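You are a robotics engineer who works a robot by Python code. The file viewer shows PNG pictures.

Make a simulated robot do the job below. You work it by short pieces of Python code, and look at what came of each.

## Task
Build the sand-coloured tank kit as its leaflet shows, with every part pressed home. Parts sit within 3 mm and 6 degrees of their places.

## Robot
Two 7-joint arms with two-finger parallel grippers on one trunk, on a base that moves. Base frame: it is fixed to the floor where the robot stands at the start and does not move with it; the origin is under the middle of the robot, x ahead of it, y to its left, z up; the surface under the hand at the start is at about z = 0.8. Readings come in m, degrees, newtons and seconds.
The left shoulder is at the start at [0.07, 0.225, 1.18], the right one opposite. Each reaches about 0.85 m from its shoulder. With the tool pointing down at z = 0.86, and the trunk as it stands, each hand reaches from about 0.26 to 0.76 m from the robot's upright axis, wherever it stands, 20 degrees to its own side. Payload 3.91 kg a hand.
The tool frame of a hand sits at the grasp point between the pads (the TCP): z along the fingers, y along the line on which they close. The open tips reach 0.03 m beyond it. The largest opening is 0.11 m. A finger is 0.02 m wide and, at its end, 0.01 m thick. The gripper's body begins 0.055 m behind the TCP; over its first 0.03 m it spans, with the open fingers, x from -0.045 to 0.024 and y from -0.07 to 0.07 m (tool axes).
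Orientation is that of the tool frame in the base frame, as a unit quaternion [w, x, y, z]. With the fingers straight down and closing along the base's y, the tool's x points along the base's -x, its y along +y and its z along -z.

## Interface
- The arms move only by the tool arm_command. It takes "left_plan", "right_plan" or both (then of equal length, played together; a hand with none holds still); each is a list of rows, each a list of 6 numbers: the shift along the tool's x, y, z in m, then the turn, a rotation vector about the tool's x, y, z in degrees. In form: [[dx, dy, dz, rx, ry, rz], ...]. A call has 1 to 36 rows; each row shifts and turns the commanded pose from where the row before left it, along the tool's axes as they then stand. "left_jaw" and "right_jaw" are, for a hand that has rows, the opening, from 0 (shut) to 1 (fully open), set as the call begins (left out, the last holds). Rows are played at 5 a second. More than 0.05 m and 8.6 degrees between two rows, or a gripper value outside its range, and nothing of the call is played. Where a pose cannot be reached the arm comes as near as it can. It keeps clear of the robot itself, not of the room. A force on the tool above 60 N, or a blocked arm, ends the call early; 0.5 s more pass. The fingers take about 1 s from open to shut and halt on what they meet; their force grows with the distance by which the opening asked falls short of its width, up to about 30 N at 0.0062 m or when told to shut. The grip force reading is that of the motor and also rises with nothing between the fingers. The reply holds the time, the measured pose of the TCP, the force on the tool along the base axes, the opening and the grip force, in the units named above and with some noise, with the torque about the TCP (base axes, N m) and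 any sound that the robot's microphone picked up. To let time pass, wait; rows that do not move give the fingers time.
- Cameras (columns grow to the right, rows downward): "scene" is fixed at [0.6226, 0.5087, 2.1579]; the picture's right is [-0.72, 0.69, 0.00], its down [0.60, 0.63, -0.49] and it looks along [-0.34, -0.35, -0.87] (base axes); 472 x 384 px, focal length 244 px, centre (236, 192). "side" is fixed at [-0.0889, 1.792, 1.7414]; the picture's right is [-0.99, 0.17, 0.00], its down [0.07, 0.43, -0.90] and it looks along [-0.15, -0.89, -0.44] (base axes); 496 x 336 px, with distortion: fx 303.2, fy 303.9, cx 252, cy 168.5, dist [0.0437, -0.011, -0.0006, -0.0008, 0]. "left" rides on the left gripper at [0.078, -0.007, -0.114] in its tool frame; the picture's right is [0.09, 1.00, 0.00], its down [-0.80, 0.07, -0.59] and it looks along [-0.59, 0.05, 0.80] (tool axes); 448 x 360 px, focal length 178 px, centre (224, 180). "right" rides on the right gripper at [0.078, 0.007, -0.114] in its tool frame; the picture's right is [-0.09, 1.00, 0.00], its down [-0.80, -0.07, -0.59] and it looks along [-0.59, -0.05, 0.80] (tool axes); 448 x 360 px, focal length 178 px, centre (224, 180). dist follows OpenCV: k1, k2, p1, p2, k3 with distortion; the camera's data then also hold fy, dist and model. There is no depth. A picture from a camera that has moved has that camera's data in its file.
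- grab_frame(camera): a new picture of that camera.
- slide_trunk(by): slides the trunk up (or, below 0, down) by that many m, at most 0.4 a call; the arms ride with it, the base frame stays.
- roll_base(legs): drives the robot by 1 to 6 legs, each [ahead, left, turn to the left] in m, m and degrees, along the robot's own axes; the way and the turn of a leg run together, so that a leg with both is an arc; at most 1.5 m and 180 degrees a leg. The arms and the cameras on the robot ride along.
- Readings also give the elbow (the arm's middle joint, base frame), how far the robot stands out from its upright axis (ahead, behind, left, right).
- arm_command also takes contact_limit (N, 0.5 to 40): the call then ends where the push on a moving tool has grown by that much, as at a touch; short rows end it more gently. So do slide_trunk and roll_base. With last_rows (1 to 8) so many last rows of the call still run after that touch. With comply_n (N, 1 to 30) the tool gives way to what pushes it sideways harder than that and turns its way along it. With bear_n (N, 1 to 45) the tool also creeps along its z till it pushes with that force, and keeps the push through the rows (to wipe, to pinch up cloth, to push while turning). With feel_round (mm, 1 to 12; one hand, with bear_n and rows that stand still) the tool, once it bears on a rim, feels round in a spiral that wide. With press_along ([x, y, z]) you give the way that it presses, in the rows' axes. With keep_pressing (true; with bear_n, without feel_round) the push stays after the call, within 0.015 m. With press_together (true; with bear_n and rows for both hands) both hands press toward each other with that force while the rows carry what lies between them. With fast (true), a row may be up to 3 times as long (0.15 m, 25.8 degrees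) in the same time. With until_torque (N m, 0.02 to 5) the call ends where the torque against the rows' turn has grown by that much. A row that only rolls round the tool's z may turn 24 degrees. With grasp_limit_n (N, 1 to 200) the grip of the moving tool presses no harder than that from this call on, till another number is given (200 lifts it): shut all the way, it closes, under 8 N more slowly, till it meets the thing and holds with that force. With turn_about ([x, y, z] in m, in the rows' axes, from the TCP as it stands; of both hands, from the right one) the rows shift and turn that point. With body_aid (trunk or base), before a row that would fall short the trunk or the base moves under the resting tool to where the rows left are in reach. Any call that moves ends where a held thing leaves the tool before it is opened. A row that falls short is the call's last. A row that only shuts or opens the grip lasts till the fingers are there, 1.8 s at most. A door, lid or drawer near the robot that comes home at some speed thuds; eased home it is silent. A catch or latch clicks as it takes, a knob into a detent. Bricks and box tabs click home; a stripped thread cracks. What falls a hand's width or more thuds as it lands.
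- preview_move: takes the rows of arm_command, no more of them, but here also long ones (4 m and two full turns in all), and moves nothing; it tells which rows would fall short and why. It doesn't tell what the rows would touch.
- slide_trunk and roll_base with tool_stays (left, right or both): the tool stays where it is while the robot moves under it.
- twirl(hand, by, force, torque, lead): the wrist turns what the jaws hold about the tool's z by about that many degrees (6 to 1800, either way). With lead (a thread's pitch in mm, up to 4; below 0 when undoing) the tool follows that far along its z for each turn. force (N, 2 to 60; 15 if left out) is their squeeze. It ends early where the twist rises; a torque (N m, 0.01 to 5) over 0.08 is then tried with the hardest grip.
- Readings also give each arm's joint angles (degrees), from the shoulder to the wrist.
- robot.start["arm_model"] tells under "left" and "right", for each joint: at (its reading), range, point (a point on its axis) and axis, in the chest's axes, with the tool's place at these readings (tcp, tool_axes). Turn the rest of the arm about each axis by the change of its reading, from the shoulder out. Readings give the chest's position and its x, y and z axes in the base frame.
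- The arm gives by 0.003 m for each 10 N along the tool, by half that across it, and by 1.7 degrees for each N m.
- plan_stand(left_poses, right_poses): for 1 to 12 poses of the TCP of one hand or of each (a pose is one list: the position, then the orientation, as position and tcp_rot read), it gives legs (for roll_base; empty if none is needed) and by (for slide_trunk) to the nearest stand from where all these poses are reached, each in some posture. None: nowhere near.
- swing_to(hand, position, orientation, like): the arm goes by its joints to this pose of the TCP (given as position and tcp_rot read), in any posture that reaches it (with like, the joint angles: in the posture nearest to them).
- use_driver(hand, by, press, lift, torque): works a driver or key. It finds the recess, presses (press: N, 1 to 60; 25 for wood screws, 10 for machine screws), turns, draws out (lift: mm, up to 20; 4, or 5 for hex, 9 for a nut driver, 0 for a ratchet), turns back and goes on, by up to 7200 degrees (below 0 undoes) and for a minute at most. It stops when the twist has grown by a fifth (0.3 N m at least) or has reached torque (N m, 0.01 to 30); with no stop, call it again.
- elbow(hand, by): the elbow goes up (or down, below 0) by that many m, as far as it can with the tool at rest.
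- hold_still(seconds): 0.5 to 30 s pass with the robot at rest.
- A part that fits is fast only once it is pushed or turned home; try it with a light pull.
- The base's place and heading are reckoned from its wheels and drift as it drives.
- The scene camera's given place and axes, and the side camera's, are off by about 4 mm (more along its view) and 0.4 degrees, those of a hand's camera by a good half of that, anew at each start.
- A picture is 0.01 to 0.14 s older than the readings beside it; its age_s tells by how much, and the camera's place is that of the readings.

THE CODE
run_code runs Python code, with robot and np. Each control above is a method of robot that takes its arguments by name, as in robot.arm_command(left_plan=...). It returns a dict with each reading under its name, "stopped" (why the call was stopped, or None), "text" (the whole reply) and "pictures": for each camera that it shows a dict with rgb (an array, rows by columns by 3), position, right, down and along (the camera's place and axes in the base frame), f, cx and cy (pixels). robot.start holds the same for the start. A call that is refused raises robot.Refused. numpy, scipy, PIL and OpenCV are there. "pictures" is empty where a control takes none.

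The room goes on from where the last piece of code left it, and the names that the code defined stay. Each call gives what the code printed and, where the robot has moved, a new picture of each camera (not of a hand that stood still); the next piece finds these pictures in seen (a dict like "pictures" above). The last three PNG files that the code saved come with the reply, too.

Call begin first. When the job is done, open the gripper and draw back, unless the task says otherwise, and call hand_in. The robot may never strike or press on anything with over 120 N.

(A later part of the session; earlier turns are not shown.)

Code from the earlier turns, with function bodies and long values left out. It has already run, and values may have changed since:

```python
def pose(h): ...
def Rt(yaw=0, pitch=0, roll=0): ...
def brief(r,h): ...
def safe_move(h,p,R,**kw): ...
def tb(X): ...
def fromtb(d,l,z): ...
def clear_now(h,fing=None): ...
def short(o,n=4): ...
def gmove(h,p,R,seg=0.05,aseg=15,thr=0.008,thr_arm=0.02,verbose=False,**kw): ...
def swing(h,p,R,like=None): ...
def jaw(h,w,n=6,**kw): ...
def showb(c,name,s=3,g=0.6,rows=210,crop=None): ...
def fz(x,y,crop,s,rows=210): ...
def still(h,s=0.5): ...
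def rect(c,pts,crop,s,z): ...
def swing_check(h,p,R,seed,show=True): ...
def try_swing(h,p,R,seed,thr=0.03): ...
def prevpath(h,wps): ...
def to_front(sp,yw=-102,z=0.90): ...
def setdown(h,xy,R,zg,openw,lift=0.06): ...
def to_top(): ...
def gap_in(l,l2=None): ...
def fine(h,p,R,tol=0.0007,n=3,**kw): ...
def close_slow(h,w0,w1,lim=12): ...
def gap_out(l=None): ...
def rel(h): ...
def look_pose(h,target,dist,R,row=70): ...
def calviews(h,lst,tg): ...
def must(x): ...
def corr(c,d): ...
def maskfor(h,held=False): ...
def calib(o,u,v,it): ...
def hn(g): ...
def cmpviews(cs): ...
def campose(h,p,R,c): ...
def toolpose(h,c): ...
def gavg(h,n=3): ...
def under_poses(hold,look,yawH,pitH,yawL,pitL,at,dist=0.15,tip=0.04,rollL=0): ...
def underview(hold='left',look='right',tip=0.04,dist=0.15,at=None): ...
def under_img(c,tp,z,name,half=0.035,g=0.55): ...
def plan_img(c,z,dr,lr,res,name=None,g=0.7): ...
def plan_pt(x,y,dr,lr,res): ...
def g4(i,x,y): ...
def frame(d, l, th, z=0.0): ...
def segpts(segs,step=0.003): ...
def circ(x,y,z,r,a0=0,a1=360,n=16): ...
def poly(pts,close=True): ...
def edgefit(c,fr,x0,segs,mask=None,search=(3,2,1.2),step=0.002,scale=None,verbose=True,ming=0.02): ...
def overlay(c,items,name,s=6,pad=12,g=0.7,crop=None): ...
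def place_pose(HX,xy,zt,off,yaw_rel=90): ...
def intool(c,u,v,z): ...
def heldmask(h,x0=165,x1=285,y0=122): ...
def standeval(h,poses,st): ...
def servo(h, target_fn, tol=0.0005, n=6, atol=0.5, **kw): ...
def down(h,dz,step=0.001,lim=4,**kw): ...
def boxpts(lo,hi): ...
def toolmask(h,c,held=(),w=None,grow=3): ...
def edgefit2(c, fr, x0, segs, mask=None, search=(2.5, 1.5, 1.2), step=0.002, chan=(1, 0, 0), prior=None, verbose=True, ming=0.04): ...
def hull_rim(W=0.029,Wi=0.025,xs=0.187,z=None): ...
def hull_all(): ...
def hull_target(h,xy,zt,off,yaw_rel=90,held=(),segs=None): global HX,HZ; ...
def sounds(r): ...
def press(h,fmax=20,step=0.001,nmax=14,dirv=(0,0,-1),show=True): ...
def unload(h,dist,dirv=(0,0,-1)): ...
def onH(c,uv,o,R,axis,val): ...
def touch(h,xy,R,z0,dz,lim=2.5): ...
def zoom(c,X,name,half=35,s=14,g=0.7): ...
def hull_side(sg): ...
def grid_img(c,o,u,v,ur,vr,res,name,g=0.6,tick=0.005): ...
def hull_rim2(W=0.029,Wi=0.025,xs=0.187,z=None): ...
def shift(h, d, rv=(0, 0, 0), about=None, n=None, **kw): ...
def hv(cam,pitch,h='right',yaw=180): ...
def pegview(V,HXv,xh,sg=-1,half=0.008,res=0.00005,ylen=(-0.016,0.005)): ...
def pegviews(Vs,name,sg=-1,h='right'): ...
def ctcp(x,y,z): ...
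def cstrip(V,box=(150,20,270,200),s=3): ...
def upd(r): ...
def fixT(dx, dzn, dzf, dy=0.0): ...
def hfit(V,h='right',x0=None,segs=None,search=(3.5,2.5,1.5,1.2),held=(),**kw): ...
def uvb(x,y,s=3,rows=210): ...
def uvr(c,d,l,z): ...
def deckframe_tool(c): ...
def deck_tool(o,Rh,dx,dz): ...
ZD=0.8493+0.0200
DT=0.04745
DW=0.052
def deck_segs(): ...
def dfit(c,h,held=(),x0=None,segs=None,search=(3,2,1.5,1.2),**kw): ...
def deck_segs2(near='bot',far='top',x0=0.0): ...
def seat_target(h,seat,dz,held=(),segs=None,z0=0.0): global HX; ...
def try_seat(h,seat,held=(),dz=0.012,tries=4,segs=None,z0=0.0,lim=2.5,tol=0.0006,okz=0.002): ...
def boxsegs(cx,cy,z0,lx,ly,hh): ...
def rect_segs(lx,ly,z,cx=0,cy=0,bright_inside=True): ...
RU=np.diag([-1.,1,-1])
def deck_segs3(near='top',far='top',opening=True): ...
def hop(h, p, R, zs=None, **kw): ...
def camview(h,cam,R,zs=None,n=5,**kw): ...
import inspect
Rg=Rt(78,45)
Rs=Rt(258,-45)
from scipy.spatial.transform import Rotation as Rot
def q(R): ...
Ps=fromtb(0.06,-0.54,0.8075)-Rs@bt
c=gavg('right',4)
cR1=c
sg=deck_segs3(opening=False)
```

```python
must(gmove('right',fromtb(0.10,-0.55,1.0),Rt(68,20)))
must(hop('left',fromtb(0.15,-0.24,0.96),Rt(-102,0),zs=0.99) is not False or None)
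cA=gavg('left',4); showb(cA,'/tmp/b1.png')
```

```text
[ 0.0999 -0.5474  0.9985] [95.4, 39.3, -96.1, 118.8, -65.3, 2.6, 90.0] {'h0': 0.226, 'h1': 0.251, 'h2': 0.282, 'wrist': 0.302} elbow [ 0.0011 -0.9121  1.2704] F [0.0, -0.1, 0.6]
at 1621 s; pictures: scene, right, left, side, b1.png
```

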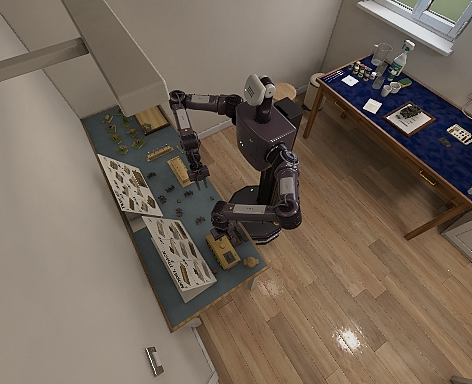

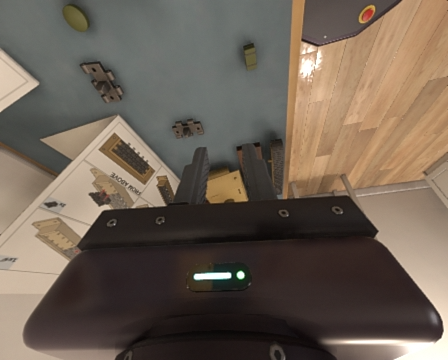

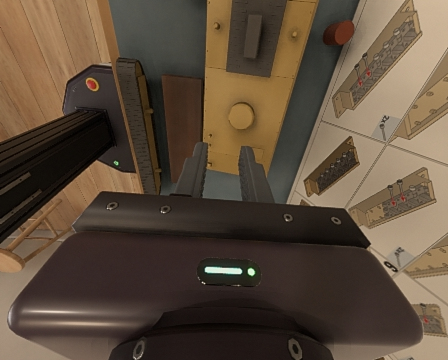

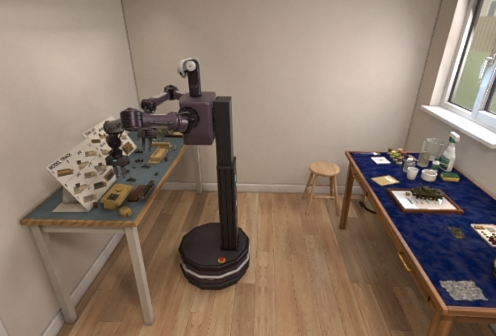

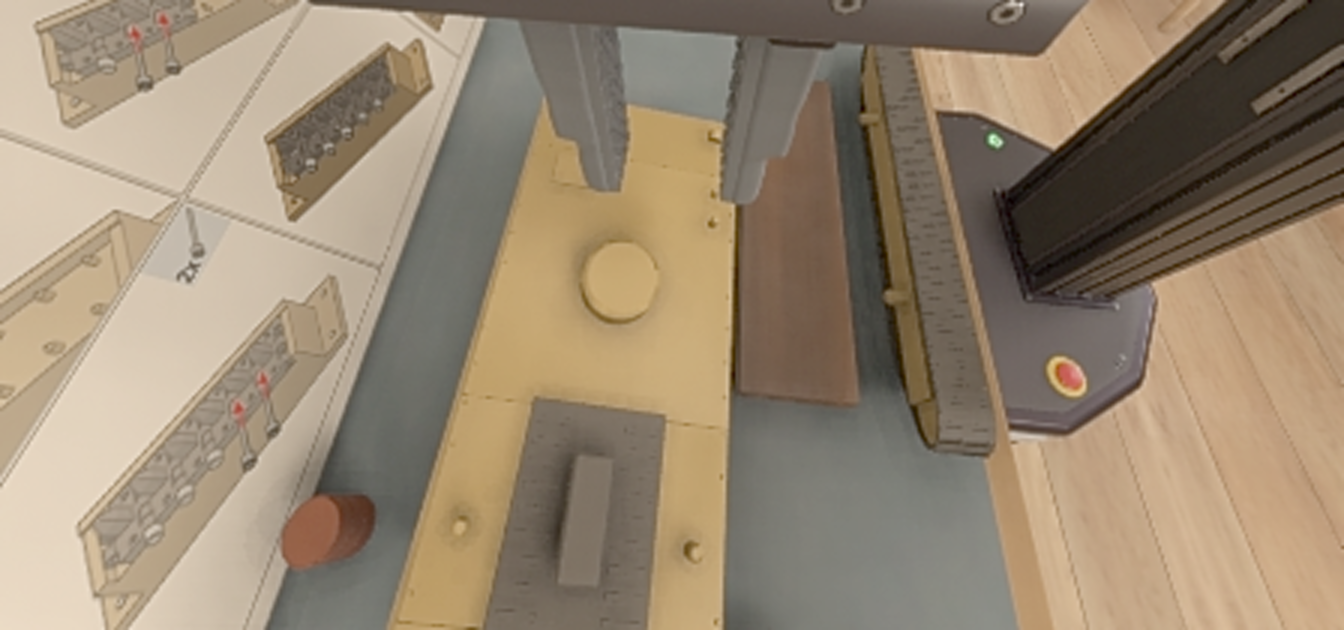

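```python
jaw('left',0.06)
hop('left',fromtb(0.16,-0.16,0.96),Rt(-102,0),zs=0.96)
cB=gavg('left',4); showb(cB,'/tmp/b2.png')
def fr6(d,l,th,z,roll,pitch):
    o_,R_=frame(d,l,th,0)
    Q=Rot.from_euler('xy',[roll,pitch],degrees=True).as_matrix()
    piv=np.array([0,0,0.85])
    R2=R_@Q
    return o_+piv+[0,0,z]-R2@piv,R2
x6=[0.172,-0.11,-90,-0.008,10,0]
segT=poly([(0.2097,DW,0.8493),(0.1676,DT,ZD),(0,DT,ZD),(0,-DT,ZD),(0.1676,-DT,ZD),(0.2097,-DW,0.8493)])+circ(0.1116,0,ZD+0.012,0.01475)+rect_segs(0.0595,0.047,ZD+0.003,0.03995,0,False)
overlay(cA,[(fr6(*x6),segT,(255,0,0))],'/tmp/o1.png',s=5)
overlay(cB,[(fr6(*x6),segT,(255,0,0))],'/tmp/o2.png',s=5)
```

```text
left t 1623.9 p [0.3852, 0.1544, 0.9625] F [-0.4, -0.1, -0.5] M [-0.02, 0.0, -0.02] w 0.0598 gf 0.0 j [117.4, 52.9, -129.5, 109.2, -68.6, 9.3, 52.7] | stopped: None
   >> left joints allow a turn about the tool's z of: [230.0, -120.0]
at 1625 s; pictures: scene, left, side, b2.png, o1.png, o2.png
```

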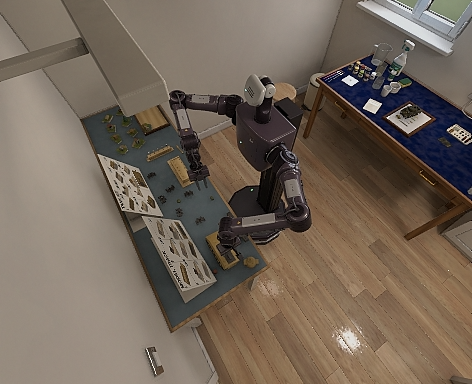

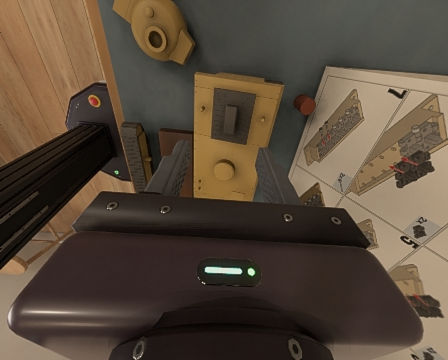

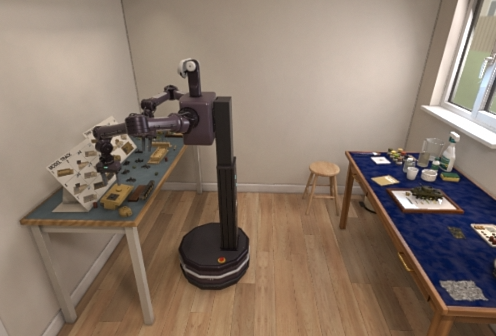

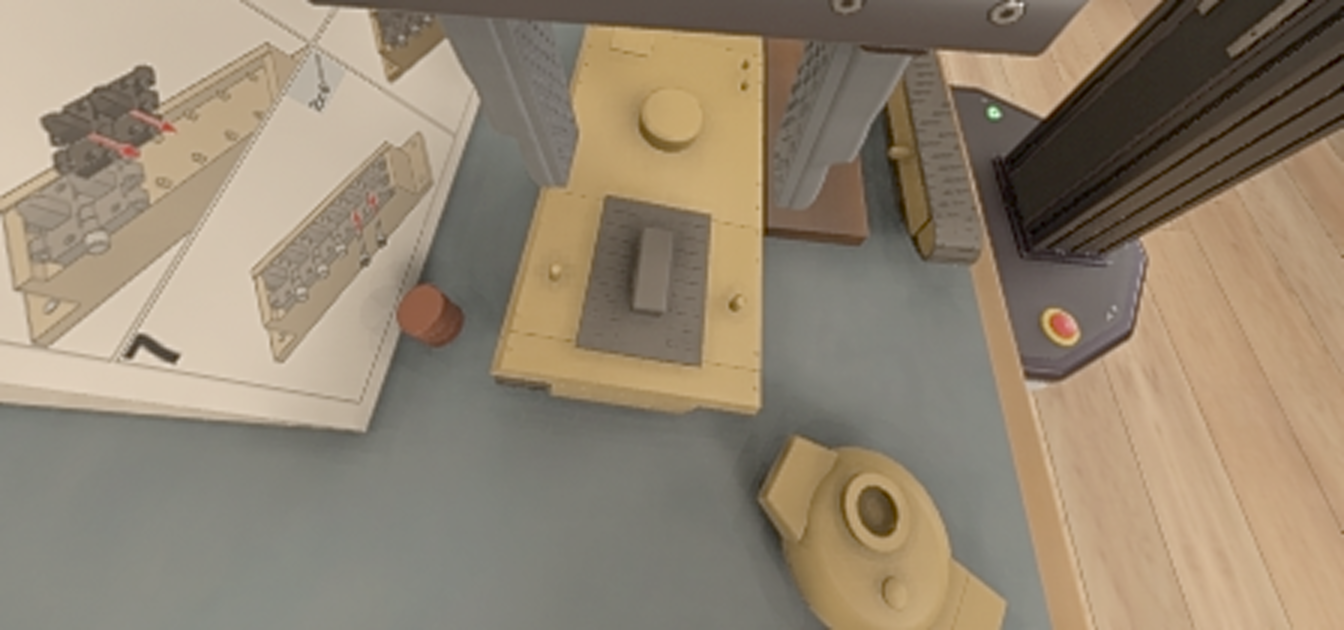

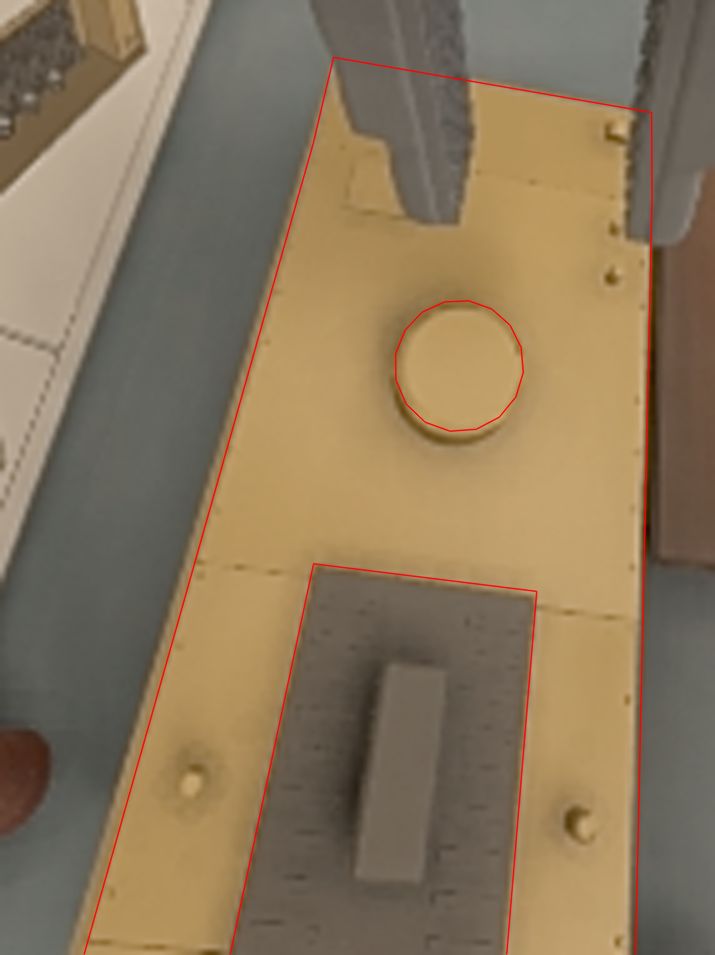

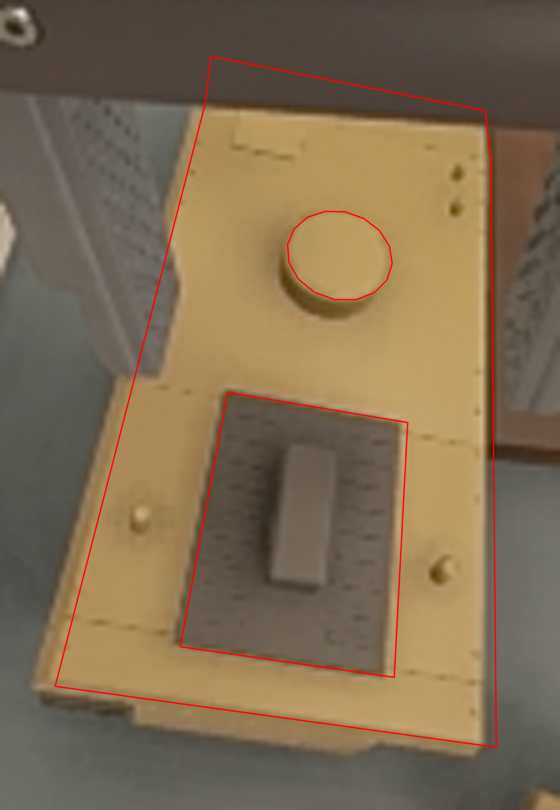

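```python
seg6=[((0.2,DW,0.8493),(0,DW,0.8493)),((0,-DT,ZD),(0.1676,-DT,ZD)),((0,-0.032,0.8493),(0,-DW,0.8493)),((0.2097,-DW,0.8493),(0.2097,-0.032,0.8493))]+rect_segs(0.0595,0.047,ZD+0.003,0.03995,0,False)*2
xa=edgefit2(cA,fr6,x6,seg6,toolmask('left',cA,w=0.028,grow=1),search=(3,2,1.5),prior=[0.003,0.003,2,0.003,3,1])
xb=edgefit2(cB,fr6,x6,seg6,toolmask('left',cB,grow=1),search=(3,2,1.5),prior=[0.003,0.003,2,0.003,3,1])
for x in (xa,xb):
    o6,R6=fr6(*x); print(tb(o6+R6@[0.1116,0,ZD+0.012]), tb(o6+R6@[0.1,-0.029,0.815]))
overlay(cA,[(fr6(*xa),segT+seg6,(255,0,0))],'/tmp/o1.png',s=5)
overlay(cB,[(fr6(*xb),segT+seg6,(255,0,0))],'/tmp/o2.png',s=5)
```

```text
fit [  0.1736  -0.1096 -90.532   -0.009   12.7124   0.015 ] n 316 / 409 rms px 0.17
fit [  0.1748  -0.1106 -90.4161  -0.009   12.5303  -1.0887] n 345 / 409 rms px 0.19
[ 0.1657 -0.2211  0.8715] [ 0.1521 -0.2093  0.8005]
[ 0.1672 -0.2215  0.8737] [ 0.1534 -0.2112  0.8025]
at 1625 s; pictures: o1.png, o2.png
```

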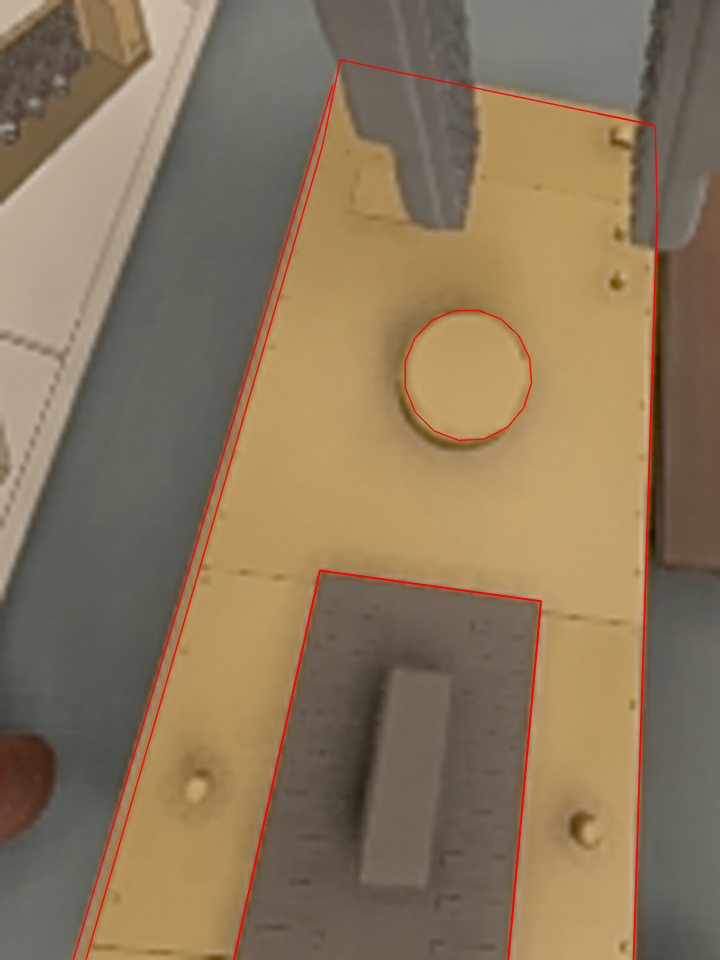

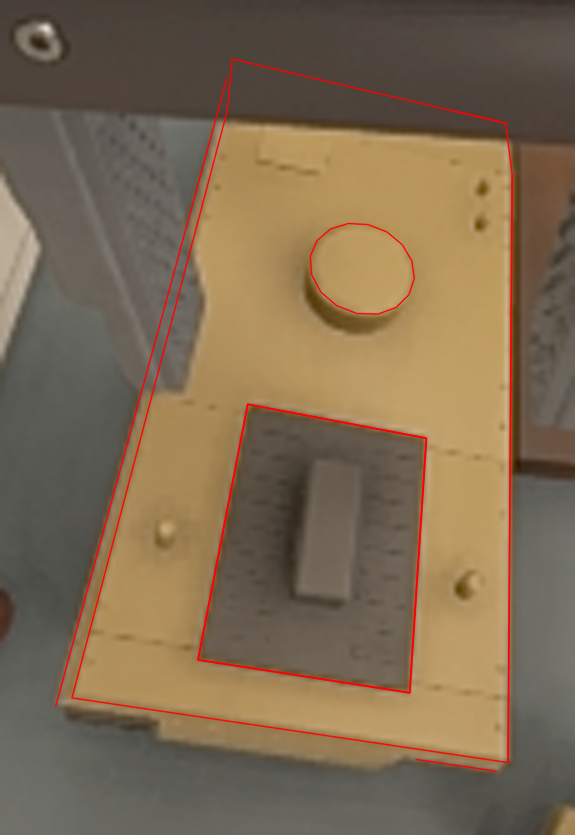

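```python
x6=np.array([0.1738,-0.1098,-90.5,-0.009,12.7,0.0]);o6,R6=fr6(*x6)
jaw('left',0.046)
Rl=R6@RU
hop('left',o6+R6@[0.1116,0,ZD+0.0315+0.022],Rl,zs=0.96)
upd(robot.hold_still(seconds=0.5))
c=gavg('left',4)
xa=edgefit2(c,fr6,x6,seg6,toolmask('left',c,grow=1),search=(3,2,1.5),prior=[0.003,0.003,2,0.002,1,0.5])
o6,R6=fr6(*xa);print(R6.T@(c['tool'][0]-o6))
overlay(c,[((o6,R6),segT+seg6,(255,0,0))],'/tmp/o1.png',s=4)
```

```text
left t 1627.6 p [0.4128, 0.2259, 0.9592] F [0.0, -0.3, 0.8] M [0.01, -0.02, 0.0] w 0.0478 gf 0.1 j [117.3, 60.7, -130.2, 101.1, -71.7, 9.6, 38.0] | stopped: None
   >> left joints allow a turn about the tool's z of: [210.0, -130.0]
fit [  0.1739  -0.1099 -90.7879  -0.0086  14.9839  -0.4869] n 328 / 409 rms px 0.28
[0.1126 0.0008 0.9224]
at 1632 s; pictures: scene, left, side, o1.png
```

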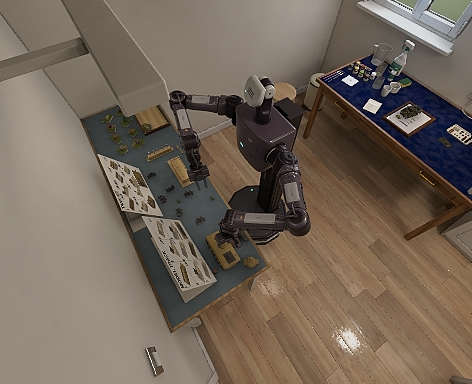

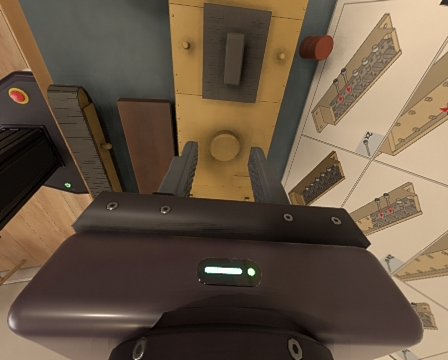

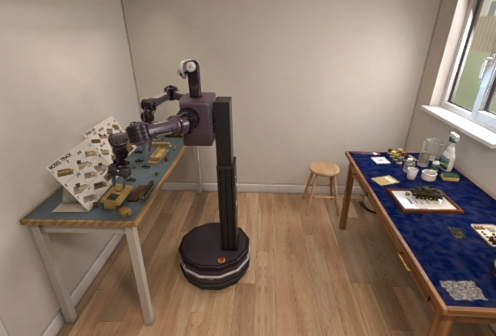

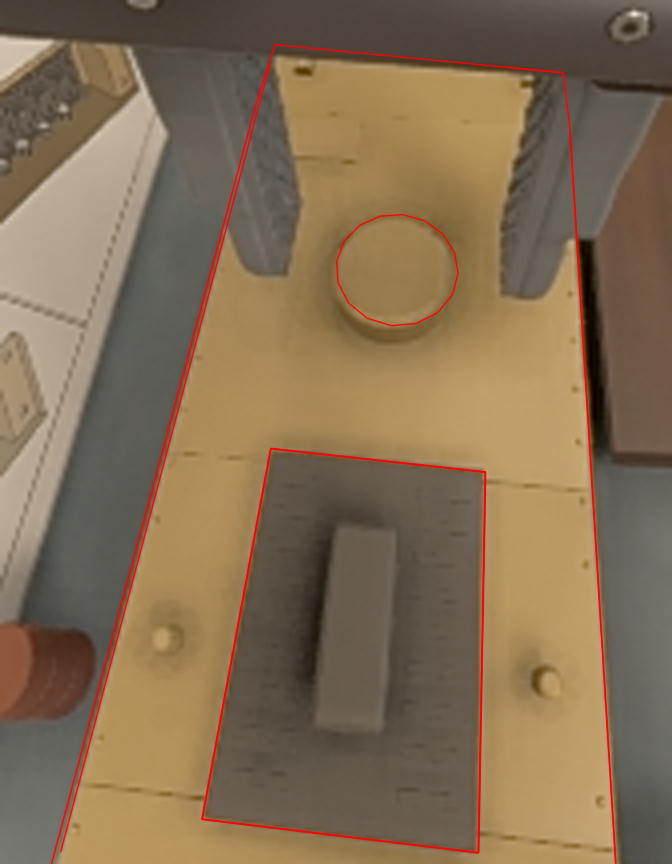

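```python
x6=np.array([0.1739,-0.1099,-90.7,-0.0088,13.6,0.0]);o6,R6=fr6(*x6);Rl=R6@RU
fine('left',o6+R6@[0.1116,0,ZD+0.0315+0.012],Rl)
r=upd(robot.arm_command(left_plan=[[0,0,0.001,0,0,0]]*12,contact_limit=2.5));brief(r,'left')
print(R6.T@(pose('left')[0]-o6)-[0,0,ZD])
r=jaw('left',0.0,n=8,grasp_limit_n=12)
r=jaw('left',0.0,n=4,grasp_limit_n=200)
still('left')
```

```text
at [ 0.1585 -0.2214  0.9015] err [ 0.7 -0.2 -0.7] [-0.1 -0.   0.1]
left t 1636.1 p [0.4018, 0.1672, 0.891] F [0.0, 0.4, 0.6] M [0.0, 0.0, 0.02] w 0.0462 gf 0.0 j [102.4, 62.5, -123.9, 111.2, -56.8, -12.8, 44.8] | stopped: None
   >> left joints allow a turn about the tool's z of: [220.0, -130.0]
[0.1119 0.0009 0.0317]
left t 1638.9 p [0.4028, 0.1679, 0.8904] F [0.2, 0.9, -0.4] M [0.04, 0.02, 0.03] w 0.0291 gf 9.7 j [102.3, 62.5, -123.8, 110.9, -56.9, -12.3, 44.6] | stopped: None
   >> left joints allow a turn about the tool's z of: [220.0, -130.0]
left t 1639.8 p [0.4027, 0.1681, 0.8903] F [0.1, -1.1, 0.4] M [-0.02, -0.04, 0.0] w 0.0288 gf 28.4 j [102.3, 62.6, -123.8, 111.0, -56.9, -12.3, 44.5] | stopped: None
   >> left joints allow a turn about the tool's z of: [220.0, -130.0]
  still left [ 0.1621 -0.2205  0.8903] F [0.1, 0.0, -0.9] M [0.0, -0.05, -0.03] w 0.0288
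at 1640 s; pictures: scene, left, side
```

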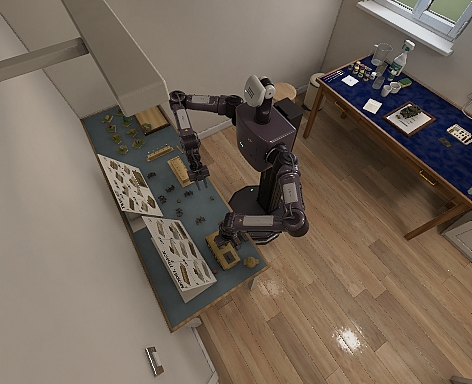

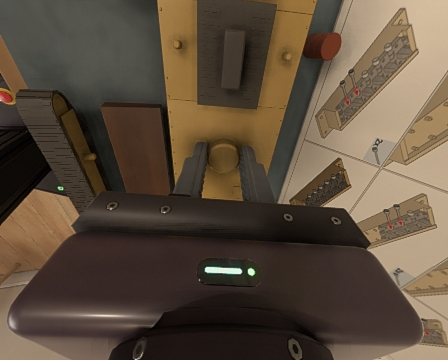

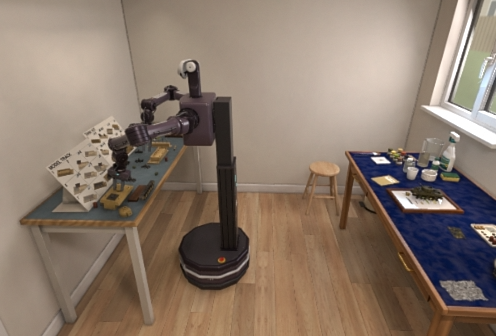

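```python
shift('left',(0,0,0.008),step=0.001)
still('left',1.0)
c=gavg('left',3)
p,R=c['tool']
def intool(c):
    p,R=c['tool']
    def fr(x,y,th,z,roll,pitch):
        B=R@RU.T
        Q=Rot.from_euler('xyz',[roll,pitch,th],degrees=True).as_matrix()
        piv=np.array([0.1116,0,ZD+0.0315])
        return p+B@np.array([x,y,z])-B@Q@piv,B@Q
    return fr
xi=edgefit2(c,intool(c),[0,0,0,0,0,0],seg6,toolmask('left',c,grow=1),search=(3,2,1.5),prior=[0.002,0.002,2,0.002,1,2])
if abs(xi[5])<3:
    shift('left',(0,0,0.032),step=0.002)
    still('left',1.0)
    c=gavg('left',3)
    xi=edgefit2(c,intool(c),xi,seg6,toolmask('left',c,grow=1),search=(3,2,1.5),prior=[0.002,0.002,2,0.002,1,2])
overlay(c,[(intool(c)(*xi),segT+seg6,(255,0,0))],'/tmp/o1.png',s=4)
```

```text
still left [ 0.161  -0.22    0.8985] F [-0.1, -0.3, -2.4] M [0.01, 0.04, 0.03] w 0.0288
fit [-0.0007 -0.002   0.1925 -0.0007  3.105  -0.5038] n 297 / 409 rms px 0.33
  still left [ 0.1599 -0.2207  0.9297] F [0.1, -0.4, -2.2] M [0.0, 0.04, 0.0] w 0.0288
fit [-0.0007 -0.002   0.205  -0.0008  3.1712 -0.4737] n 299 / 409 rms px 0.34
at 1648 s; pictures: scene, left, side, o1.png
```

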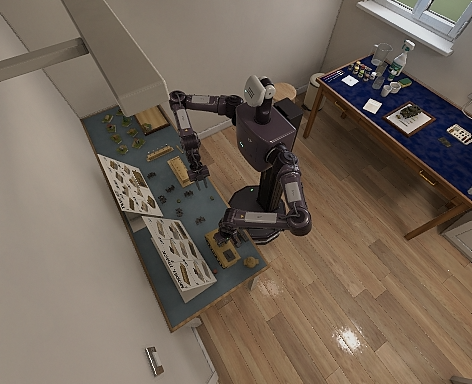

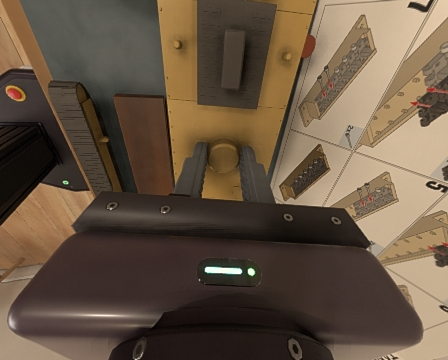

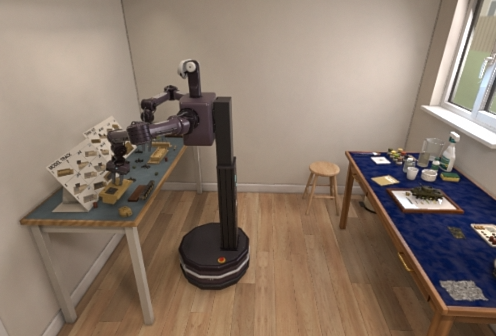

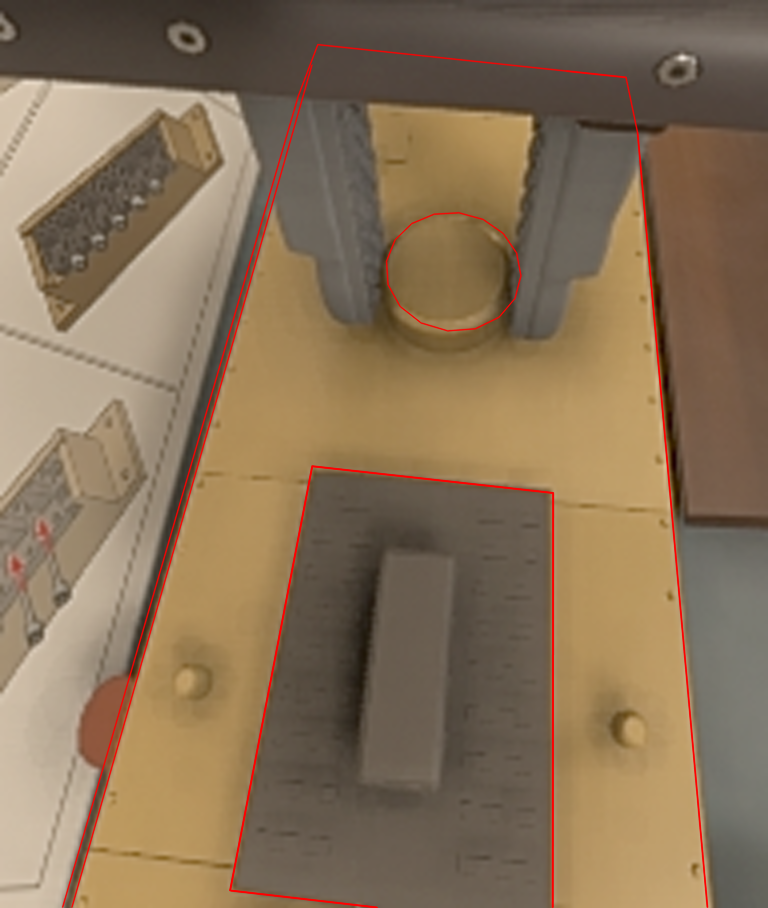

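```python
HX=np.array([0.096,-0.182,-90.3]);o,Rh=frame(*HX);hd=np.degrees(np.arctan2(Rh[1,0],Rh[0,0]));print(hd)
Rl=Rh@RU
p0=pose('left')[0]
must(safe_move('left',p0+[0,0,0.005],Rl,quiet=True,step=0.005,astep=1.5))
must(safe_move('left',o+Rh@[0.1116,0,0.9008+0.03],Rl,quiet=True,step=0.005,astep=1.5,contact_limit=3))
still('left')
c=gavg('left',4)
blk=poly([tuple(fromtb(d,l,0.815)) for d,l in [(0.0665,-0.193),(0.1175,-0.193),(0.1175,-0.366),(0.0665,-0.366)]])
overlay(c,[(intool(c)(0,0,0,-0.0007,0,0),segT+seg6,(255,0,0)),((np.zeros(3),np.eye(3)),blk,(0,255,0))],'/tmp/o1.png',s=4,crop=(100,0,350,210))
cr=gavg('right',3);showb(cr,'/tmp/b1.png')
```

```text
-102.30670830940745
  still left [ 0.0942 -0.2937  0.9329] F [-0.2, 0.1, -2.2] M [-0.01, 0.01, -0.02] w 0.0288
at 1655 s; pictures: scene, left, side, o1.png, b1.png
```

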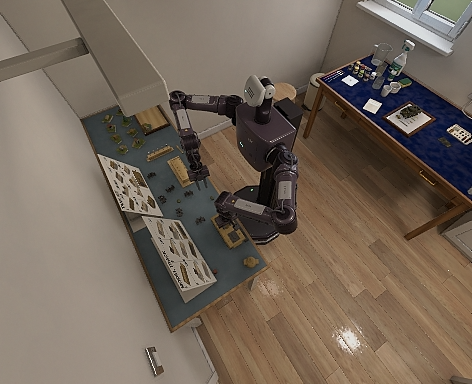

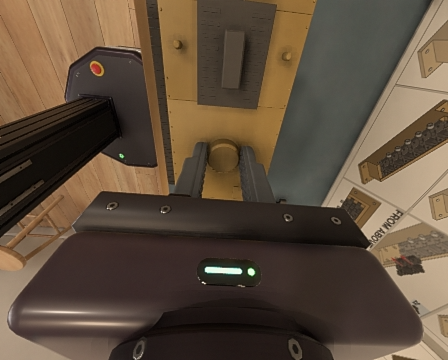

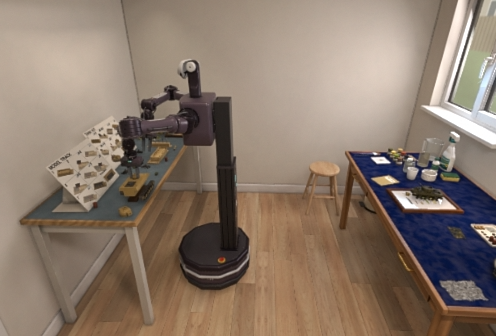

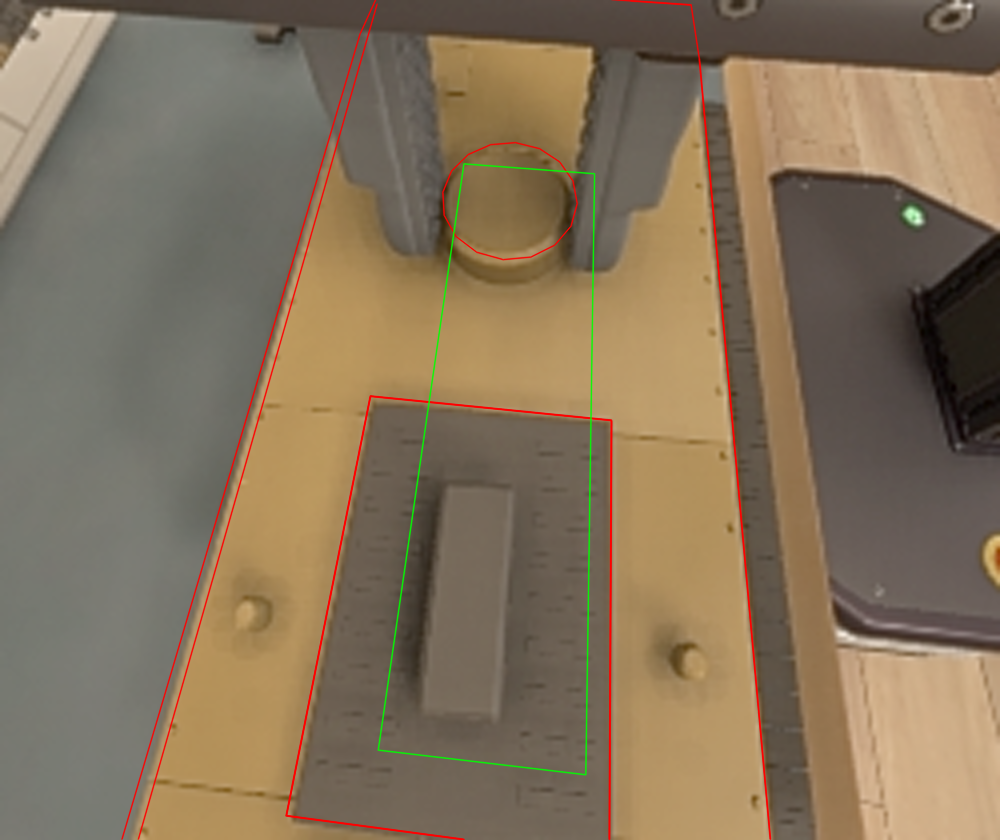

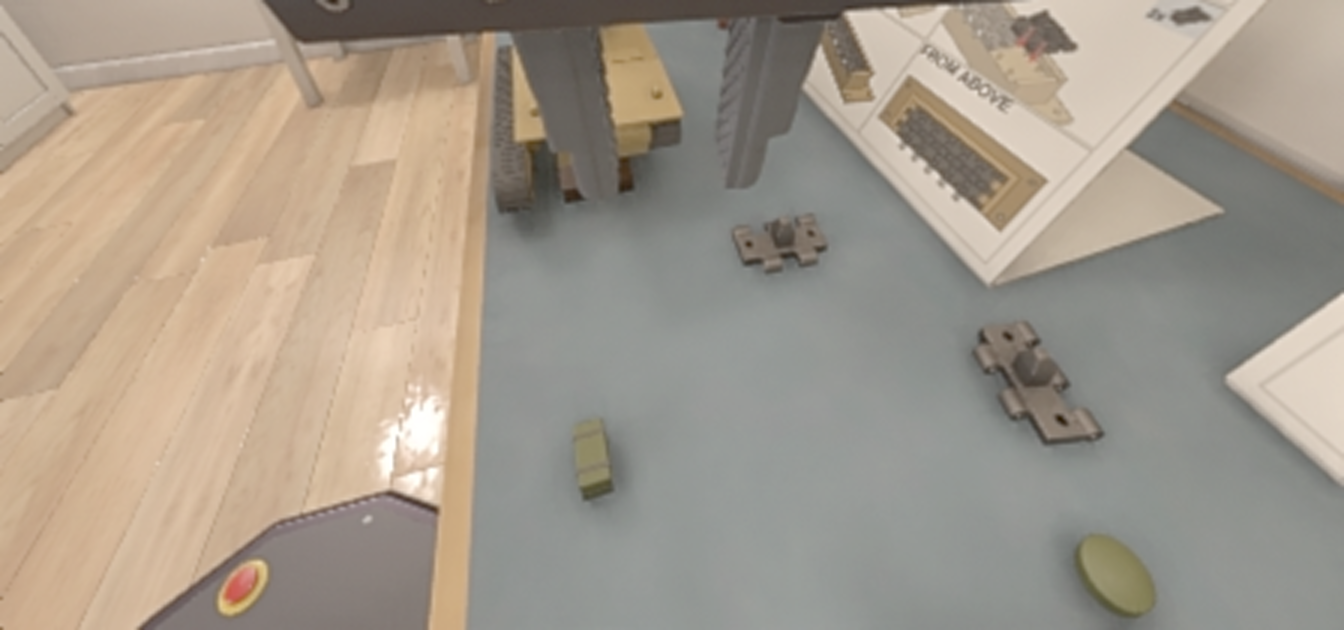

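```python
fine('left',o+Rh@[0.1116,0,0.9008+0.02],Rl,step=0.003)
down('left',0.016,step=0.001,lim=2.0)
press('left',fmax=1.5,step=0.0007,nmax=10)
cr=gavg('right',3);showb(cr,'/tmp/b1.png')
```

```text
at [ 0.0965 -0.2936  0.9212] err [ 1.1 -0.2  0.4] [-0.   0.6  0.1]
down -> [ 0.096  -0.2947  0.9043] F [-0.7, -1.0, -2.8] M [-0.02, 0.06, 0.01] w 0.0288 free []
   [ 0.0958 -0.2945  0.9038] F [-0.5, 0.3, -2.2] M [-0.03, 0.0, -0.01] w 0.0288 []
   [ 0.0962 -0.2931  0.9026] F [0.0, -0.5, -1.6] M [0.01, 0.0, -0.04] w 0.0288 []
   [ 0.0959 -0.2939  0.9026] F [0.8, -0.6, -0.3] M [-0.02, -0.06, 0.0] w 0.0288 []
   [ 0.0959 -0.2939  0.9026] F [0.1, -0.1, -1.4] M [0.0, -0.07, 0.02] w 0.0288 []
   [ 0.0957 -0.2938  0.9025] F [-0.5, -0.4, 1.9] M [-0.06, -0.11, -0.05] w 0.0288 []
at 1665 s; pictures: scene, left, side, b1.png
```

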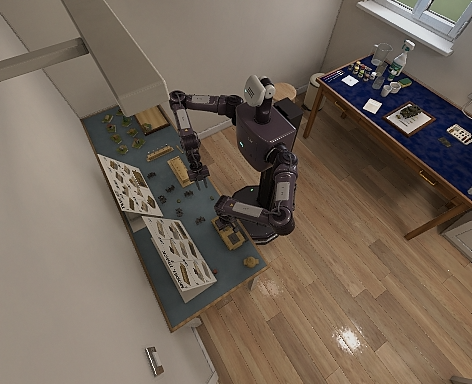

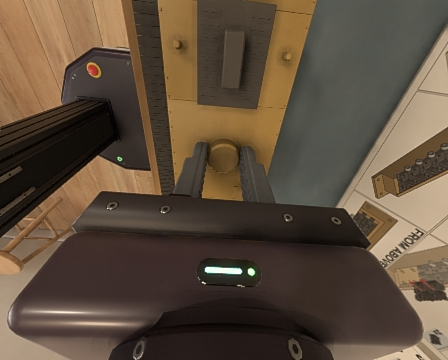

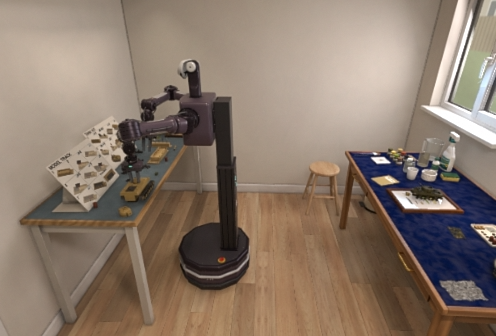

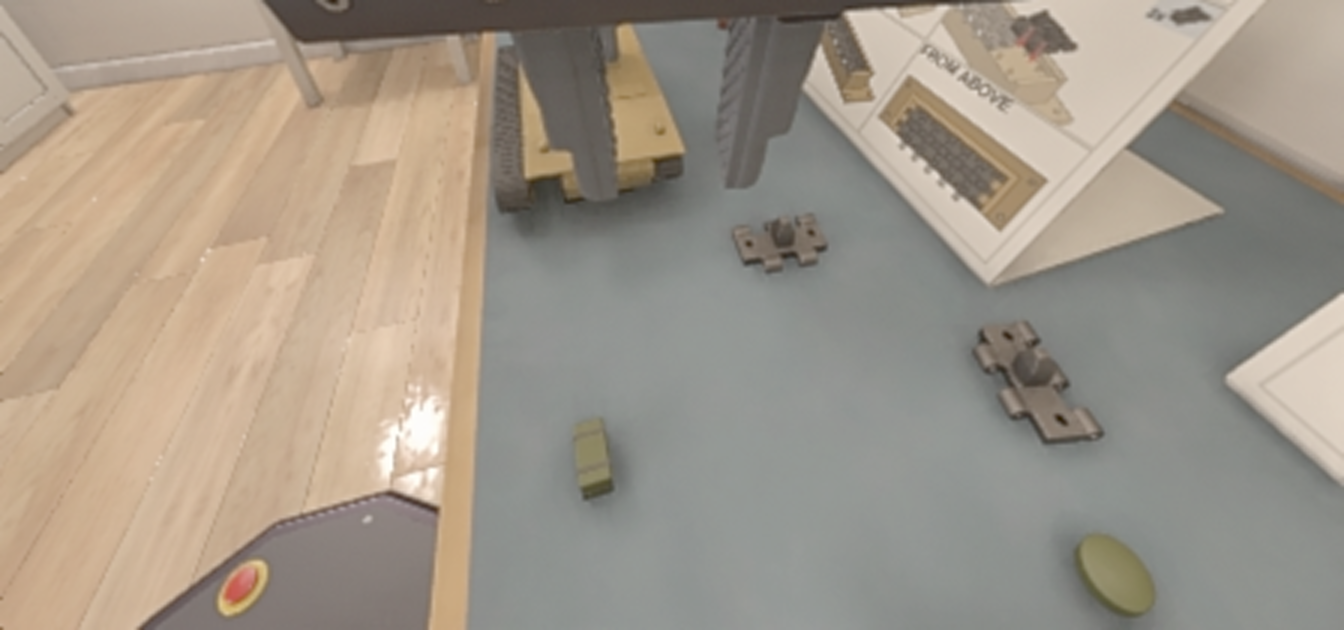

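```python
r=jaw('left',0.046)
shift('left',(0,0,0.03),step=0.003)
hop('left',o+Rh@[0.06,0,0.96],Rl,zs=0.96)
upd(robot.hold_still(seconds=0.5))
c=gavg('left',4)
segR=deck_segs3(opening=False)+rect_segs(0.0595,0.047,ZD+0.003,0.03995,0,False)
x=dfit(c,'left',segs=segR)
HX=x[:3];o,Rh=frame(*HX)
overlay(c,[(frame(*x),segT+segR,(255,0,0))],'/tmp/o1.png',s=6)
```

```text
left t 1668.0 p [0.3219, 0.1112, 0.9044] F [-0.4, 0.9, -0.2] M [0.0, 0.01, 0.02] w 0.0459 gf 0.0 j [101.7, 52.0, -119.6, 116.8, -68.7, -2.2, 62.6] | stopped: None
   >> left joints allow a turn about the tool's z of: [240.0, -110.0]
fit [  0.0938  -0.1821 -89.9071  -0.0003] n 294 / 378 rms px 0.24
at 1673 s; pictures: scene, left, side, o1.png
```

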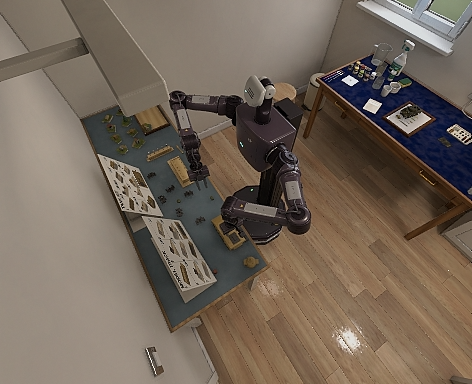

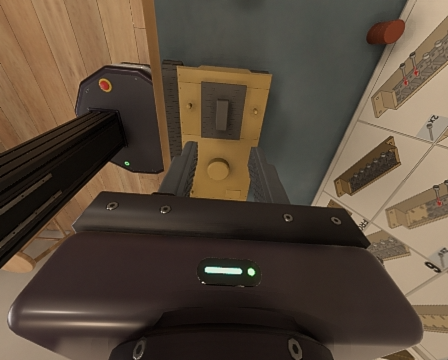

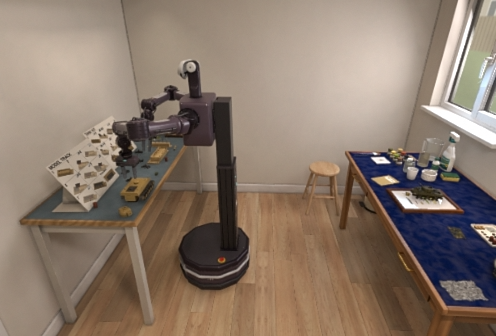

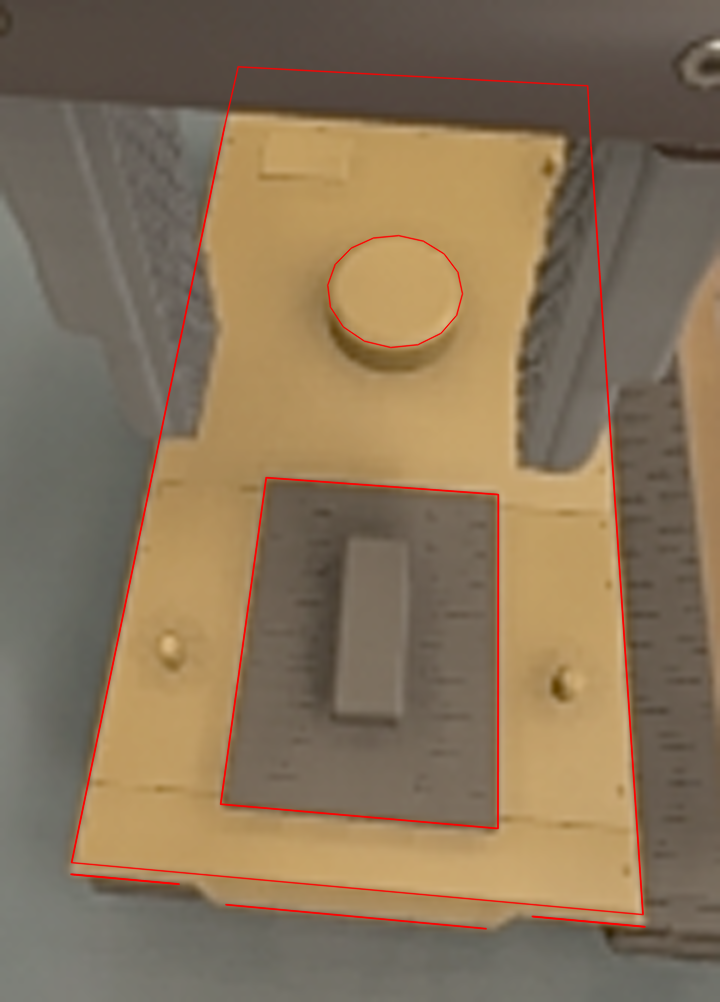

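```python
Rl=Rh@RU
jaw('left',0.03)
hop('left',o+Rh@[0.0397,0,ZD+0.0346+0.016],Rl,zs=0.95)
fine('left',o+Rh@[0.0397,0,ZD+0.0346+0.016],Rl)
down('left',0.0155,step=0.001,lim=2.5)
jaw('left',0.0,n=8,grasp_limit_n=15)
print(Rh.T@(pose('left')[0]-o)-[0,0,ZD])
shift('left',(0,0,0.006),step=0.001)
still('left')
shift('left',(0,0,0.04),step=0.004)
c=gavg('left',3);showb(c,'/tmp/b1.png')
```

```text
left t 1674.7 p [0.3325, 0.1616, 0.9592] F [-0.3, 0.3, 0.9] M [0.01, 0.01, 0.0] w 0.0298 gf 0.1 j [111.9, 62.8, -119.3, 120.1, -76.7, 3.5, 54.7] | stopped: None
   >> left joints allow a turn about the tool's z of: [230.0, -120.0]
  at [ 0.0944 -0.2226  0.9207] err [ 0.3 -0.8  0.8] [-0.2  0.1 -0. ]
down -> [ 0.0948 -0.2241  0.9034] F [0.2, -0.2, 0.0] M [-0.01, -0.02, -0.01] w 0.0298 free []
left t 1685.0 p [0.3359, 0.1792, 0.9031] F [0.4, -0.6, 0.6] M [-0.03, -0.02, 0.01] w 0.0121 gf 14.9 j [104.7, 64.0, -123.2, 115.8, -68.9, -2.7, 49.9] | stopped: None
   >> left joints allow a turn about the tool's z of: [220.0, -120.0]
[0.0415 0.0006 0.0338]
  still left [ 0.0955 -0.2229  0.9075] F [-0.4, -0.5, -0.3] M [-0.02, 0.0, 0.01] w 0.0121
at 1690 s; pictures: scene, left, side, b1.png
```

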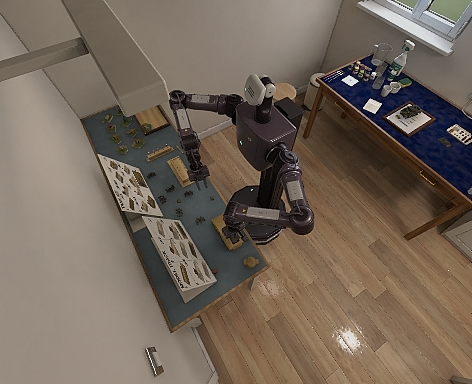

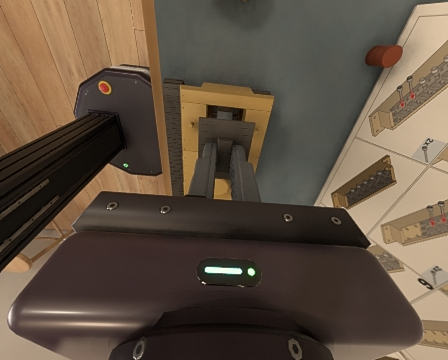

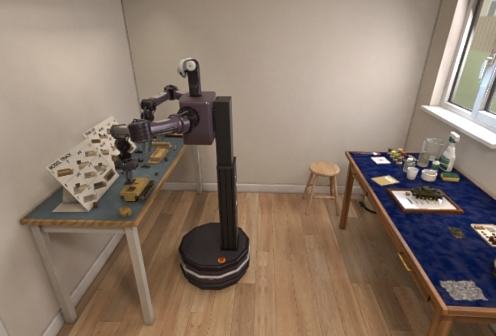

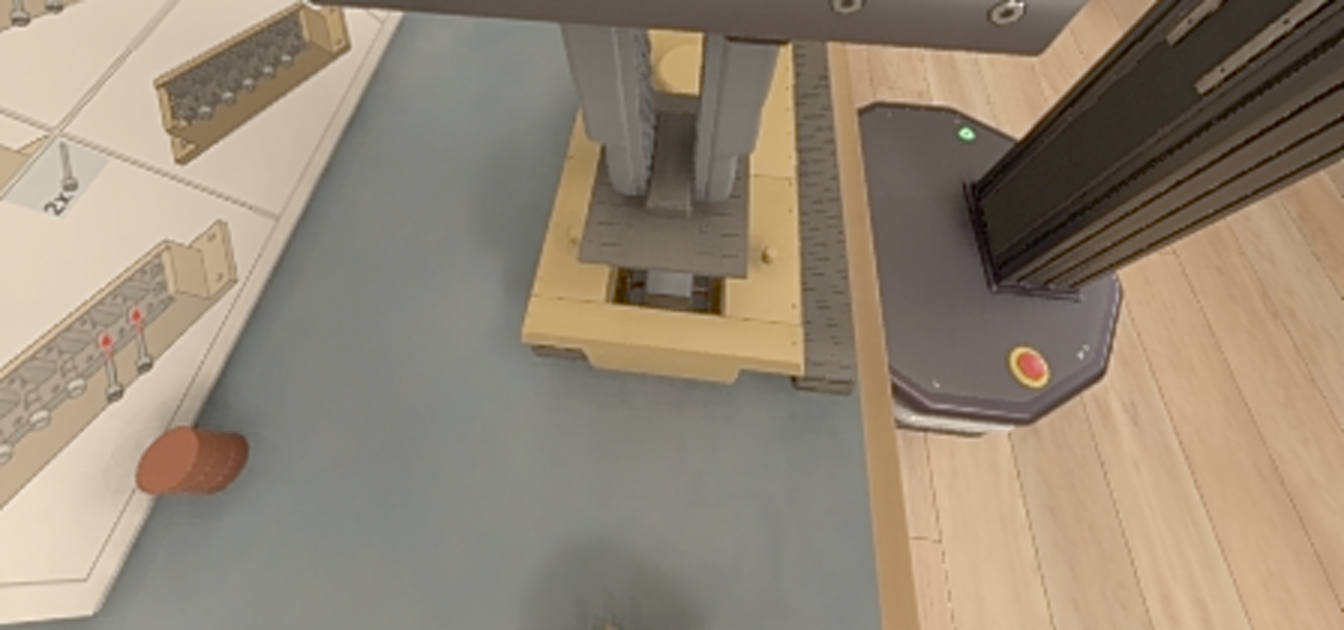

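```python
GP=fromtb(0.19,-0.115,0.8376)
hop('left',GP+[0,0,0.012],Rt(-102,0),zs=0.96)
down('left',0.009,step=0.001,lim=2.0)
press('left',fmax=1.5,step=0.0007,nmax=10)
GPp=pose('left')[0].copy();print(tb(GPp))
jaw('left',0.03)
shift('left',(0,0,0.02),step=0.003)
hop('left',o+Rh@[0.11,0,0.94],Rl,zs=0.96)
upd(robot.hold_still(seconds=0.5))
c=gavg('left',4)
x=dfit(c,'left',segs=deck_segs3(opening=True))
eng=boxsegs(0.03375,0,0.857,0.0275,0.016,0.0)
overlay(c,[(frame(*x),deck_segs3(opening=True)[10:]+eng,(255,0,0))],'/tmp/o1.png',s=9,g=0.5)
```

```text
down -> [ 0.1884 -0.116   0.8414] F [-0.8, -0.3, -0.7] M [0.02, 0.01, 0.05] w 0.0121 free []
   [ 0.1888 -0.1157  0.841 ] F [-1.2, -0.6, -0.2] M [0.02, 0.04, -0.01] w 0.0121 []
   [ 0.1881 -0.1149  0.8409] F [0.6, -0.2, 0.2] M [-0.02, 0.01, -0.01] w 0.0121 []
   [ 0.1881 -0.115   0.8409] F [0.0, -0.1, -0.9] M [-0.02, -0.01, 0.01] w 0.0121 []
   [ 0.1872 -0.117   0.84  ] F [0.8, 0.3, 0.0] M [-0.04, -0.03, 0.01] w 0.0121 []
   [ 0.1875 -0.1147  0.8376] F [-0.5, 0.9, 0.2] M [-0.02, 0.01, 0.01] w 0.0121 []
   [ 0.1873 -0.1155  0.8377] F [-0.1, -0.3, 2.3] M [0.02, 0.02, 0.0] w 0.0121 []
[ 0.1873 -0.1155  0.8377]
left t 1706.6 p [0.4505, 0.267, 0.8365] F [-0.8, 0.3, 0.1] M [0.04, 0.01, 0.0] w 0.03 gf 0.0 j [87.8, 56.1, -119.5, 78.5, -58.8, 4.7, 24.1] | stopped: None
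   >> left joints allow a turn about the tool's z of: [200.0, -160.0]
fit [  0.0954  -0.1818 -90.528    0.0002] n 230 / 368 rms px 0.35
at 1716 s; pictures: scene, left, side, o1.png
```

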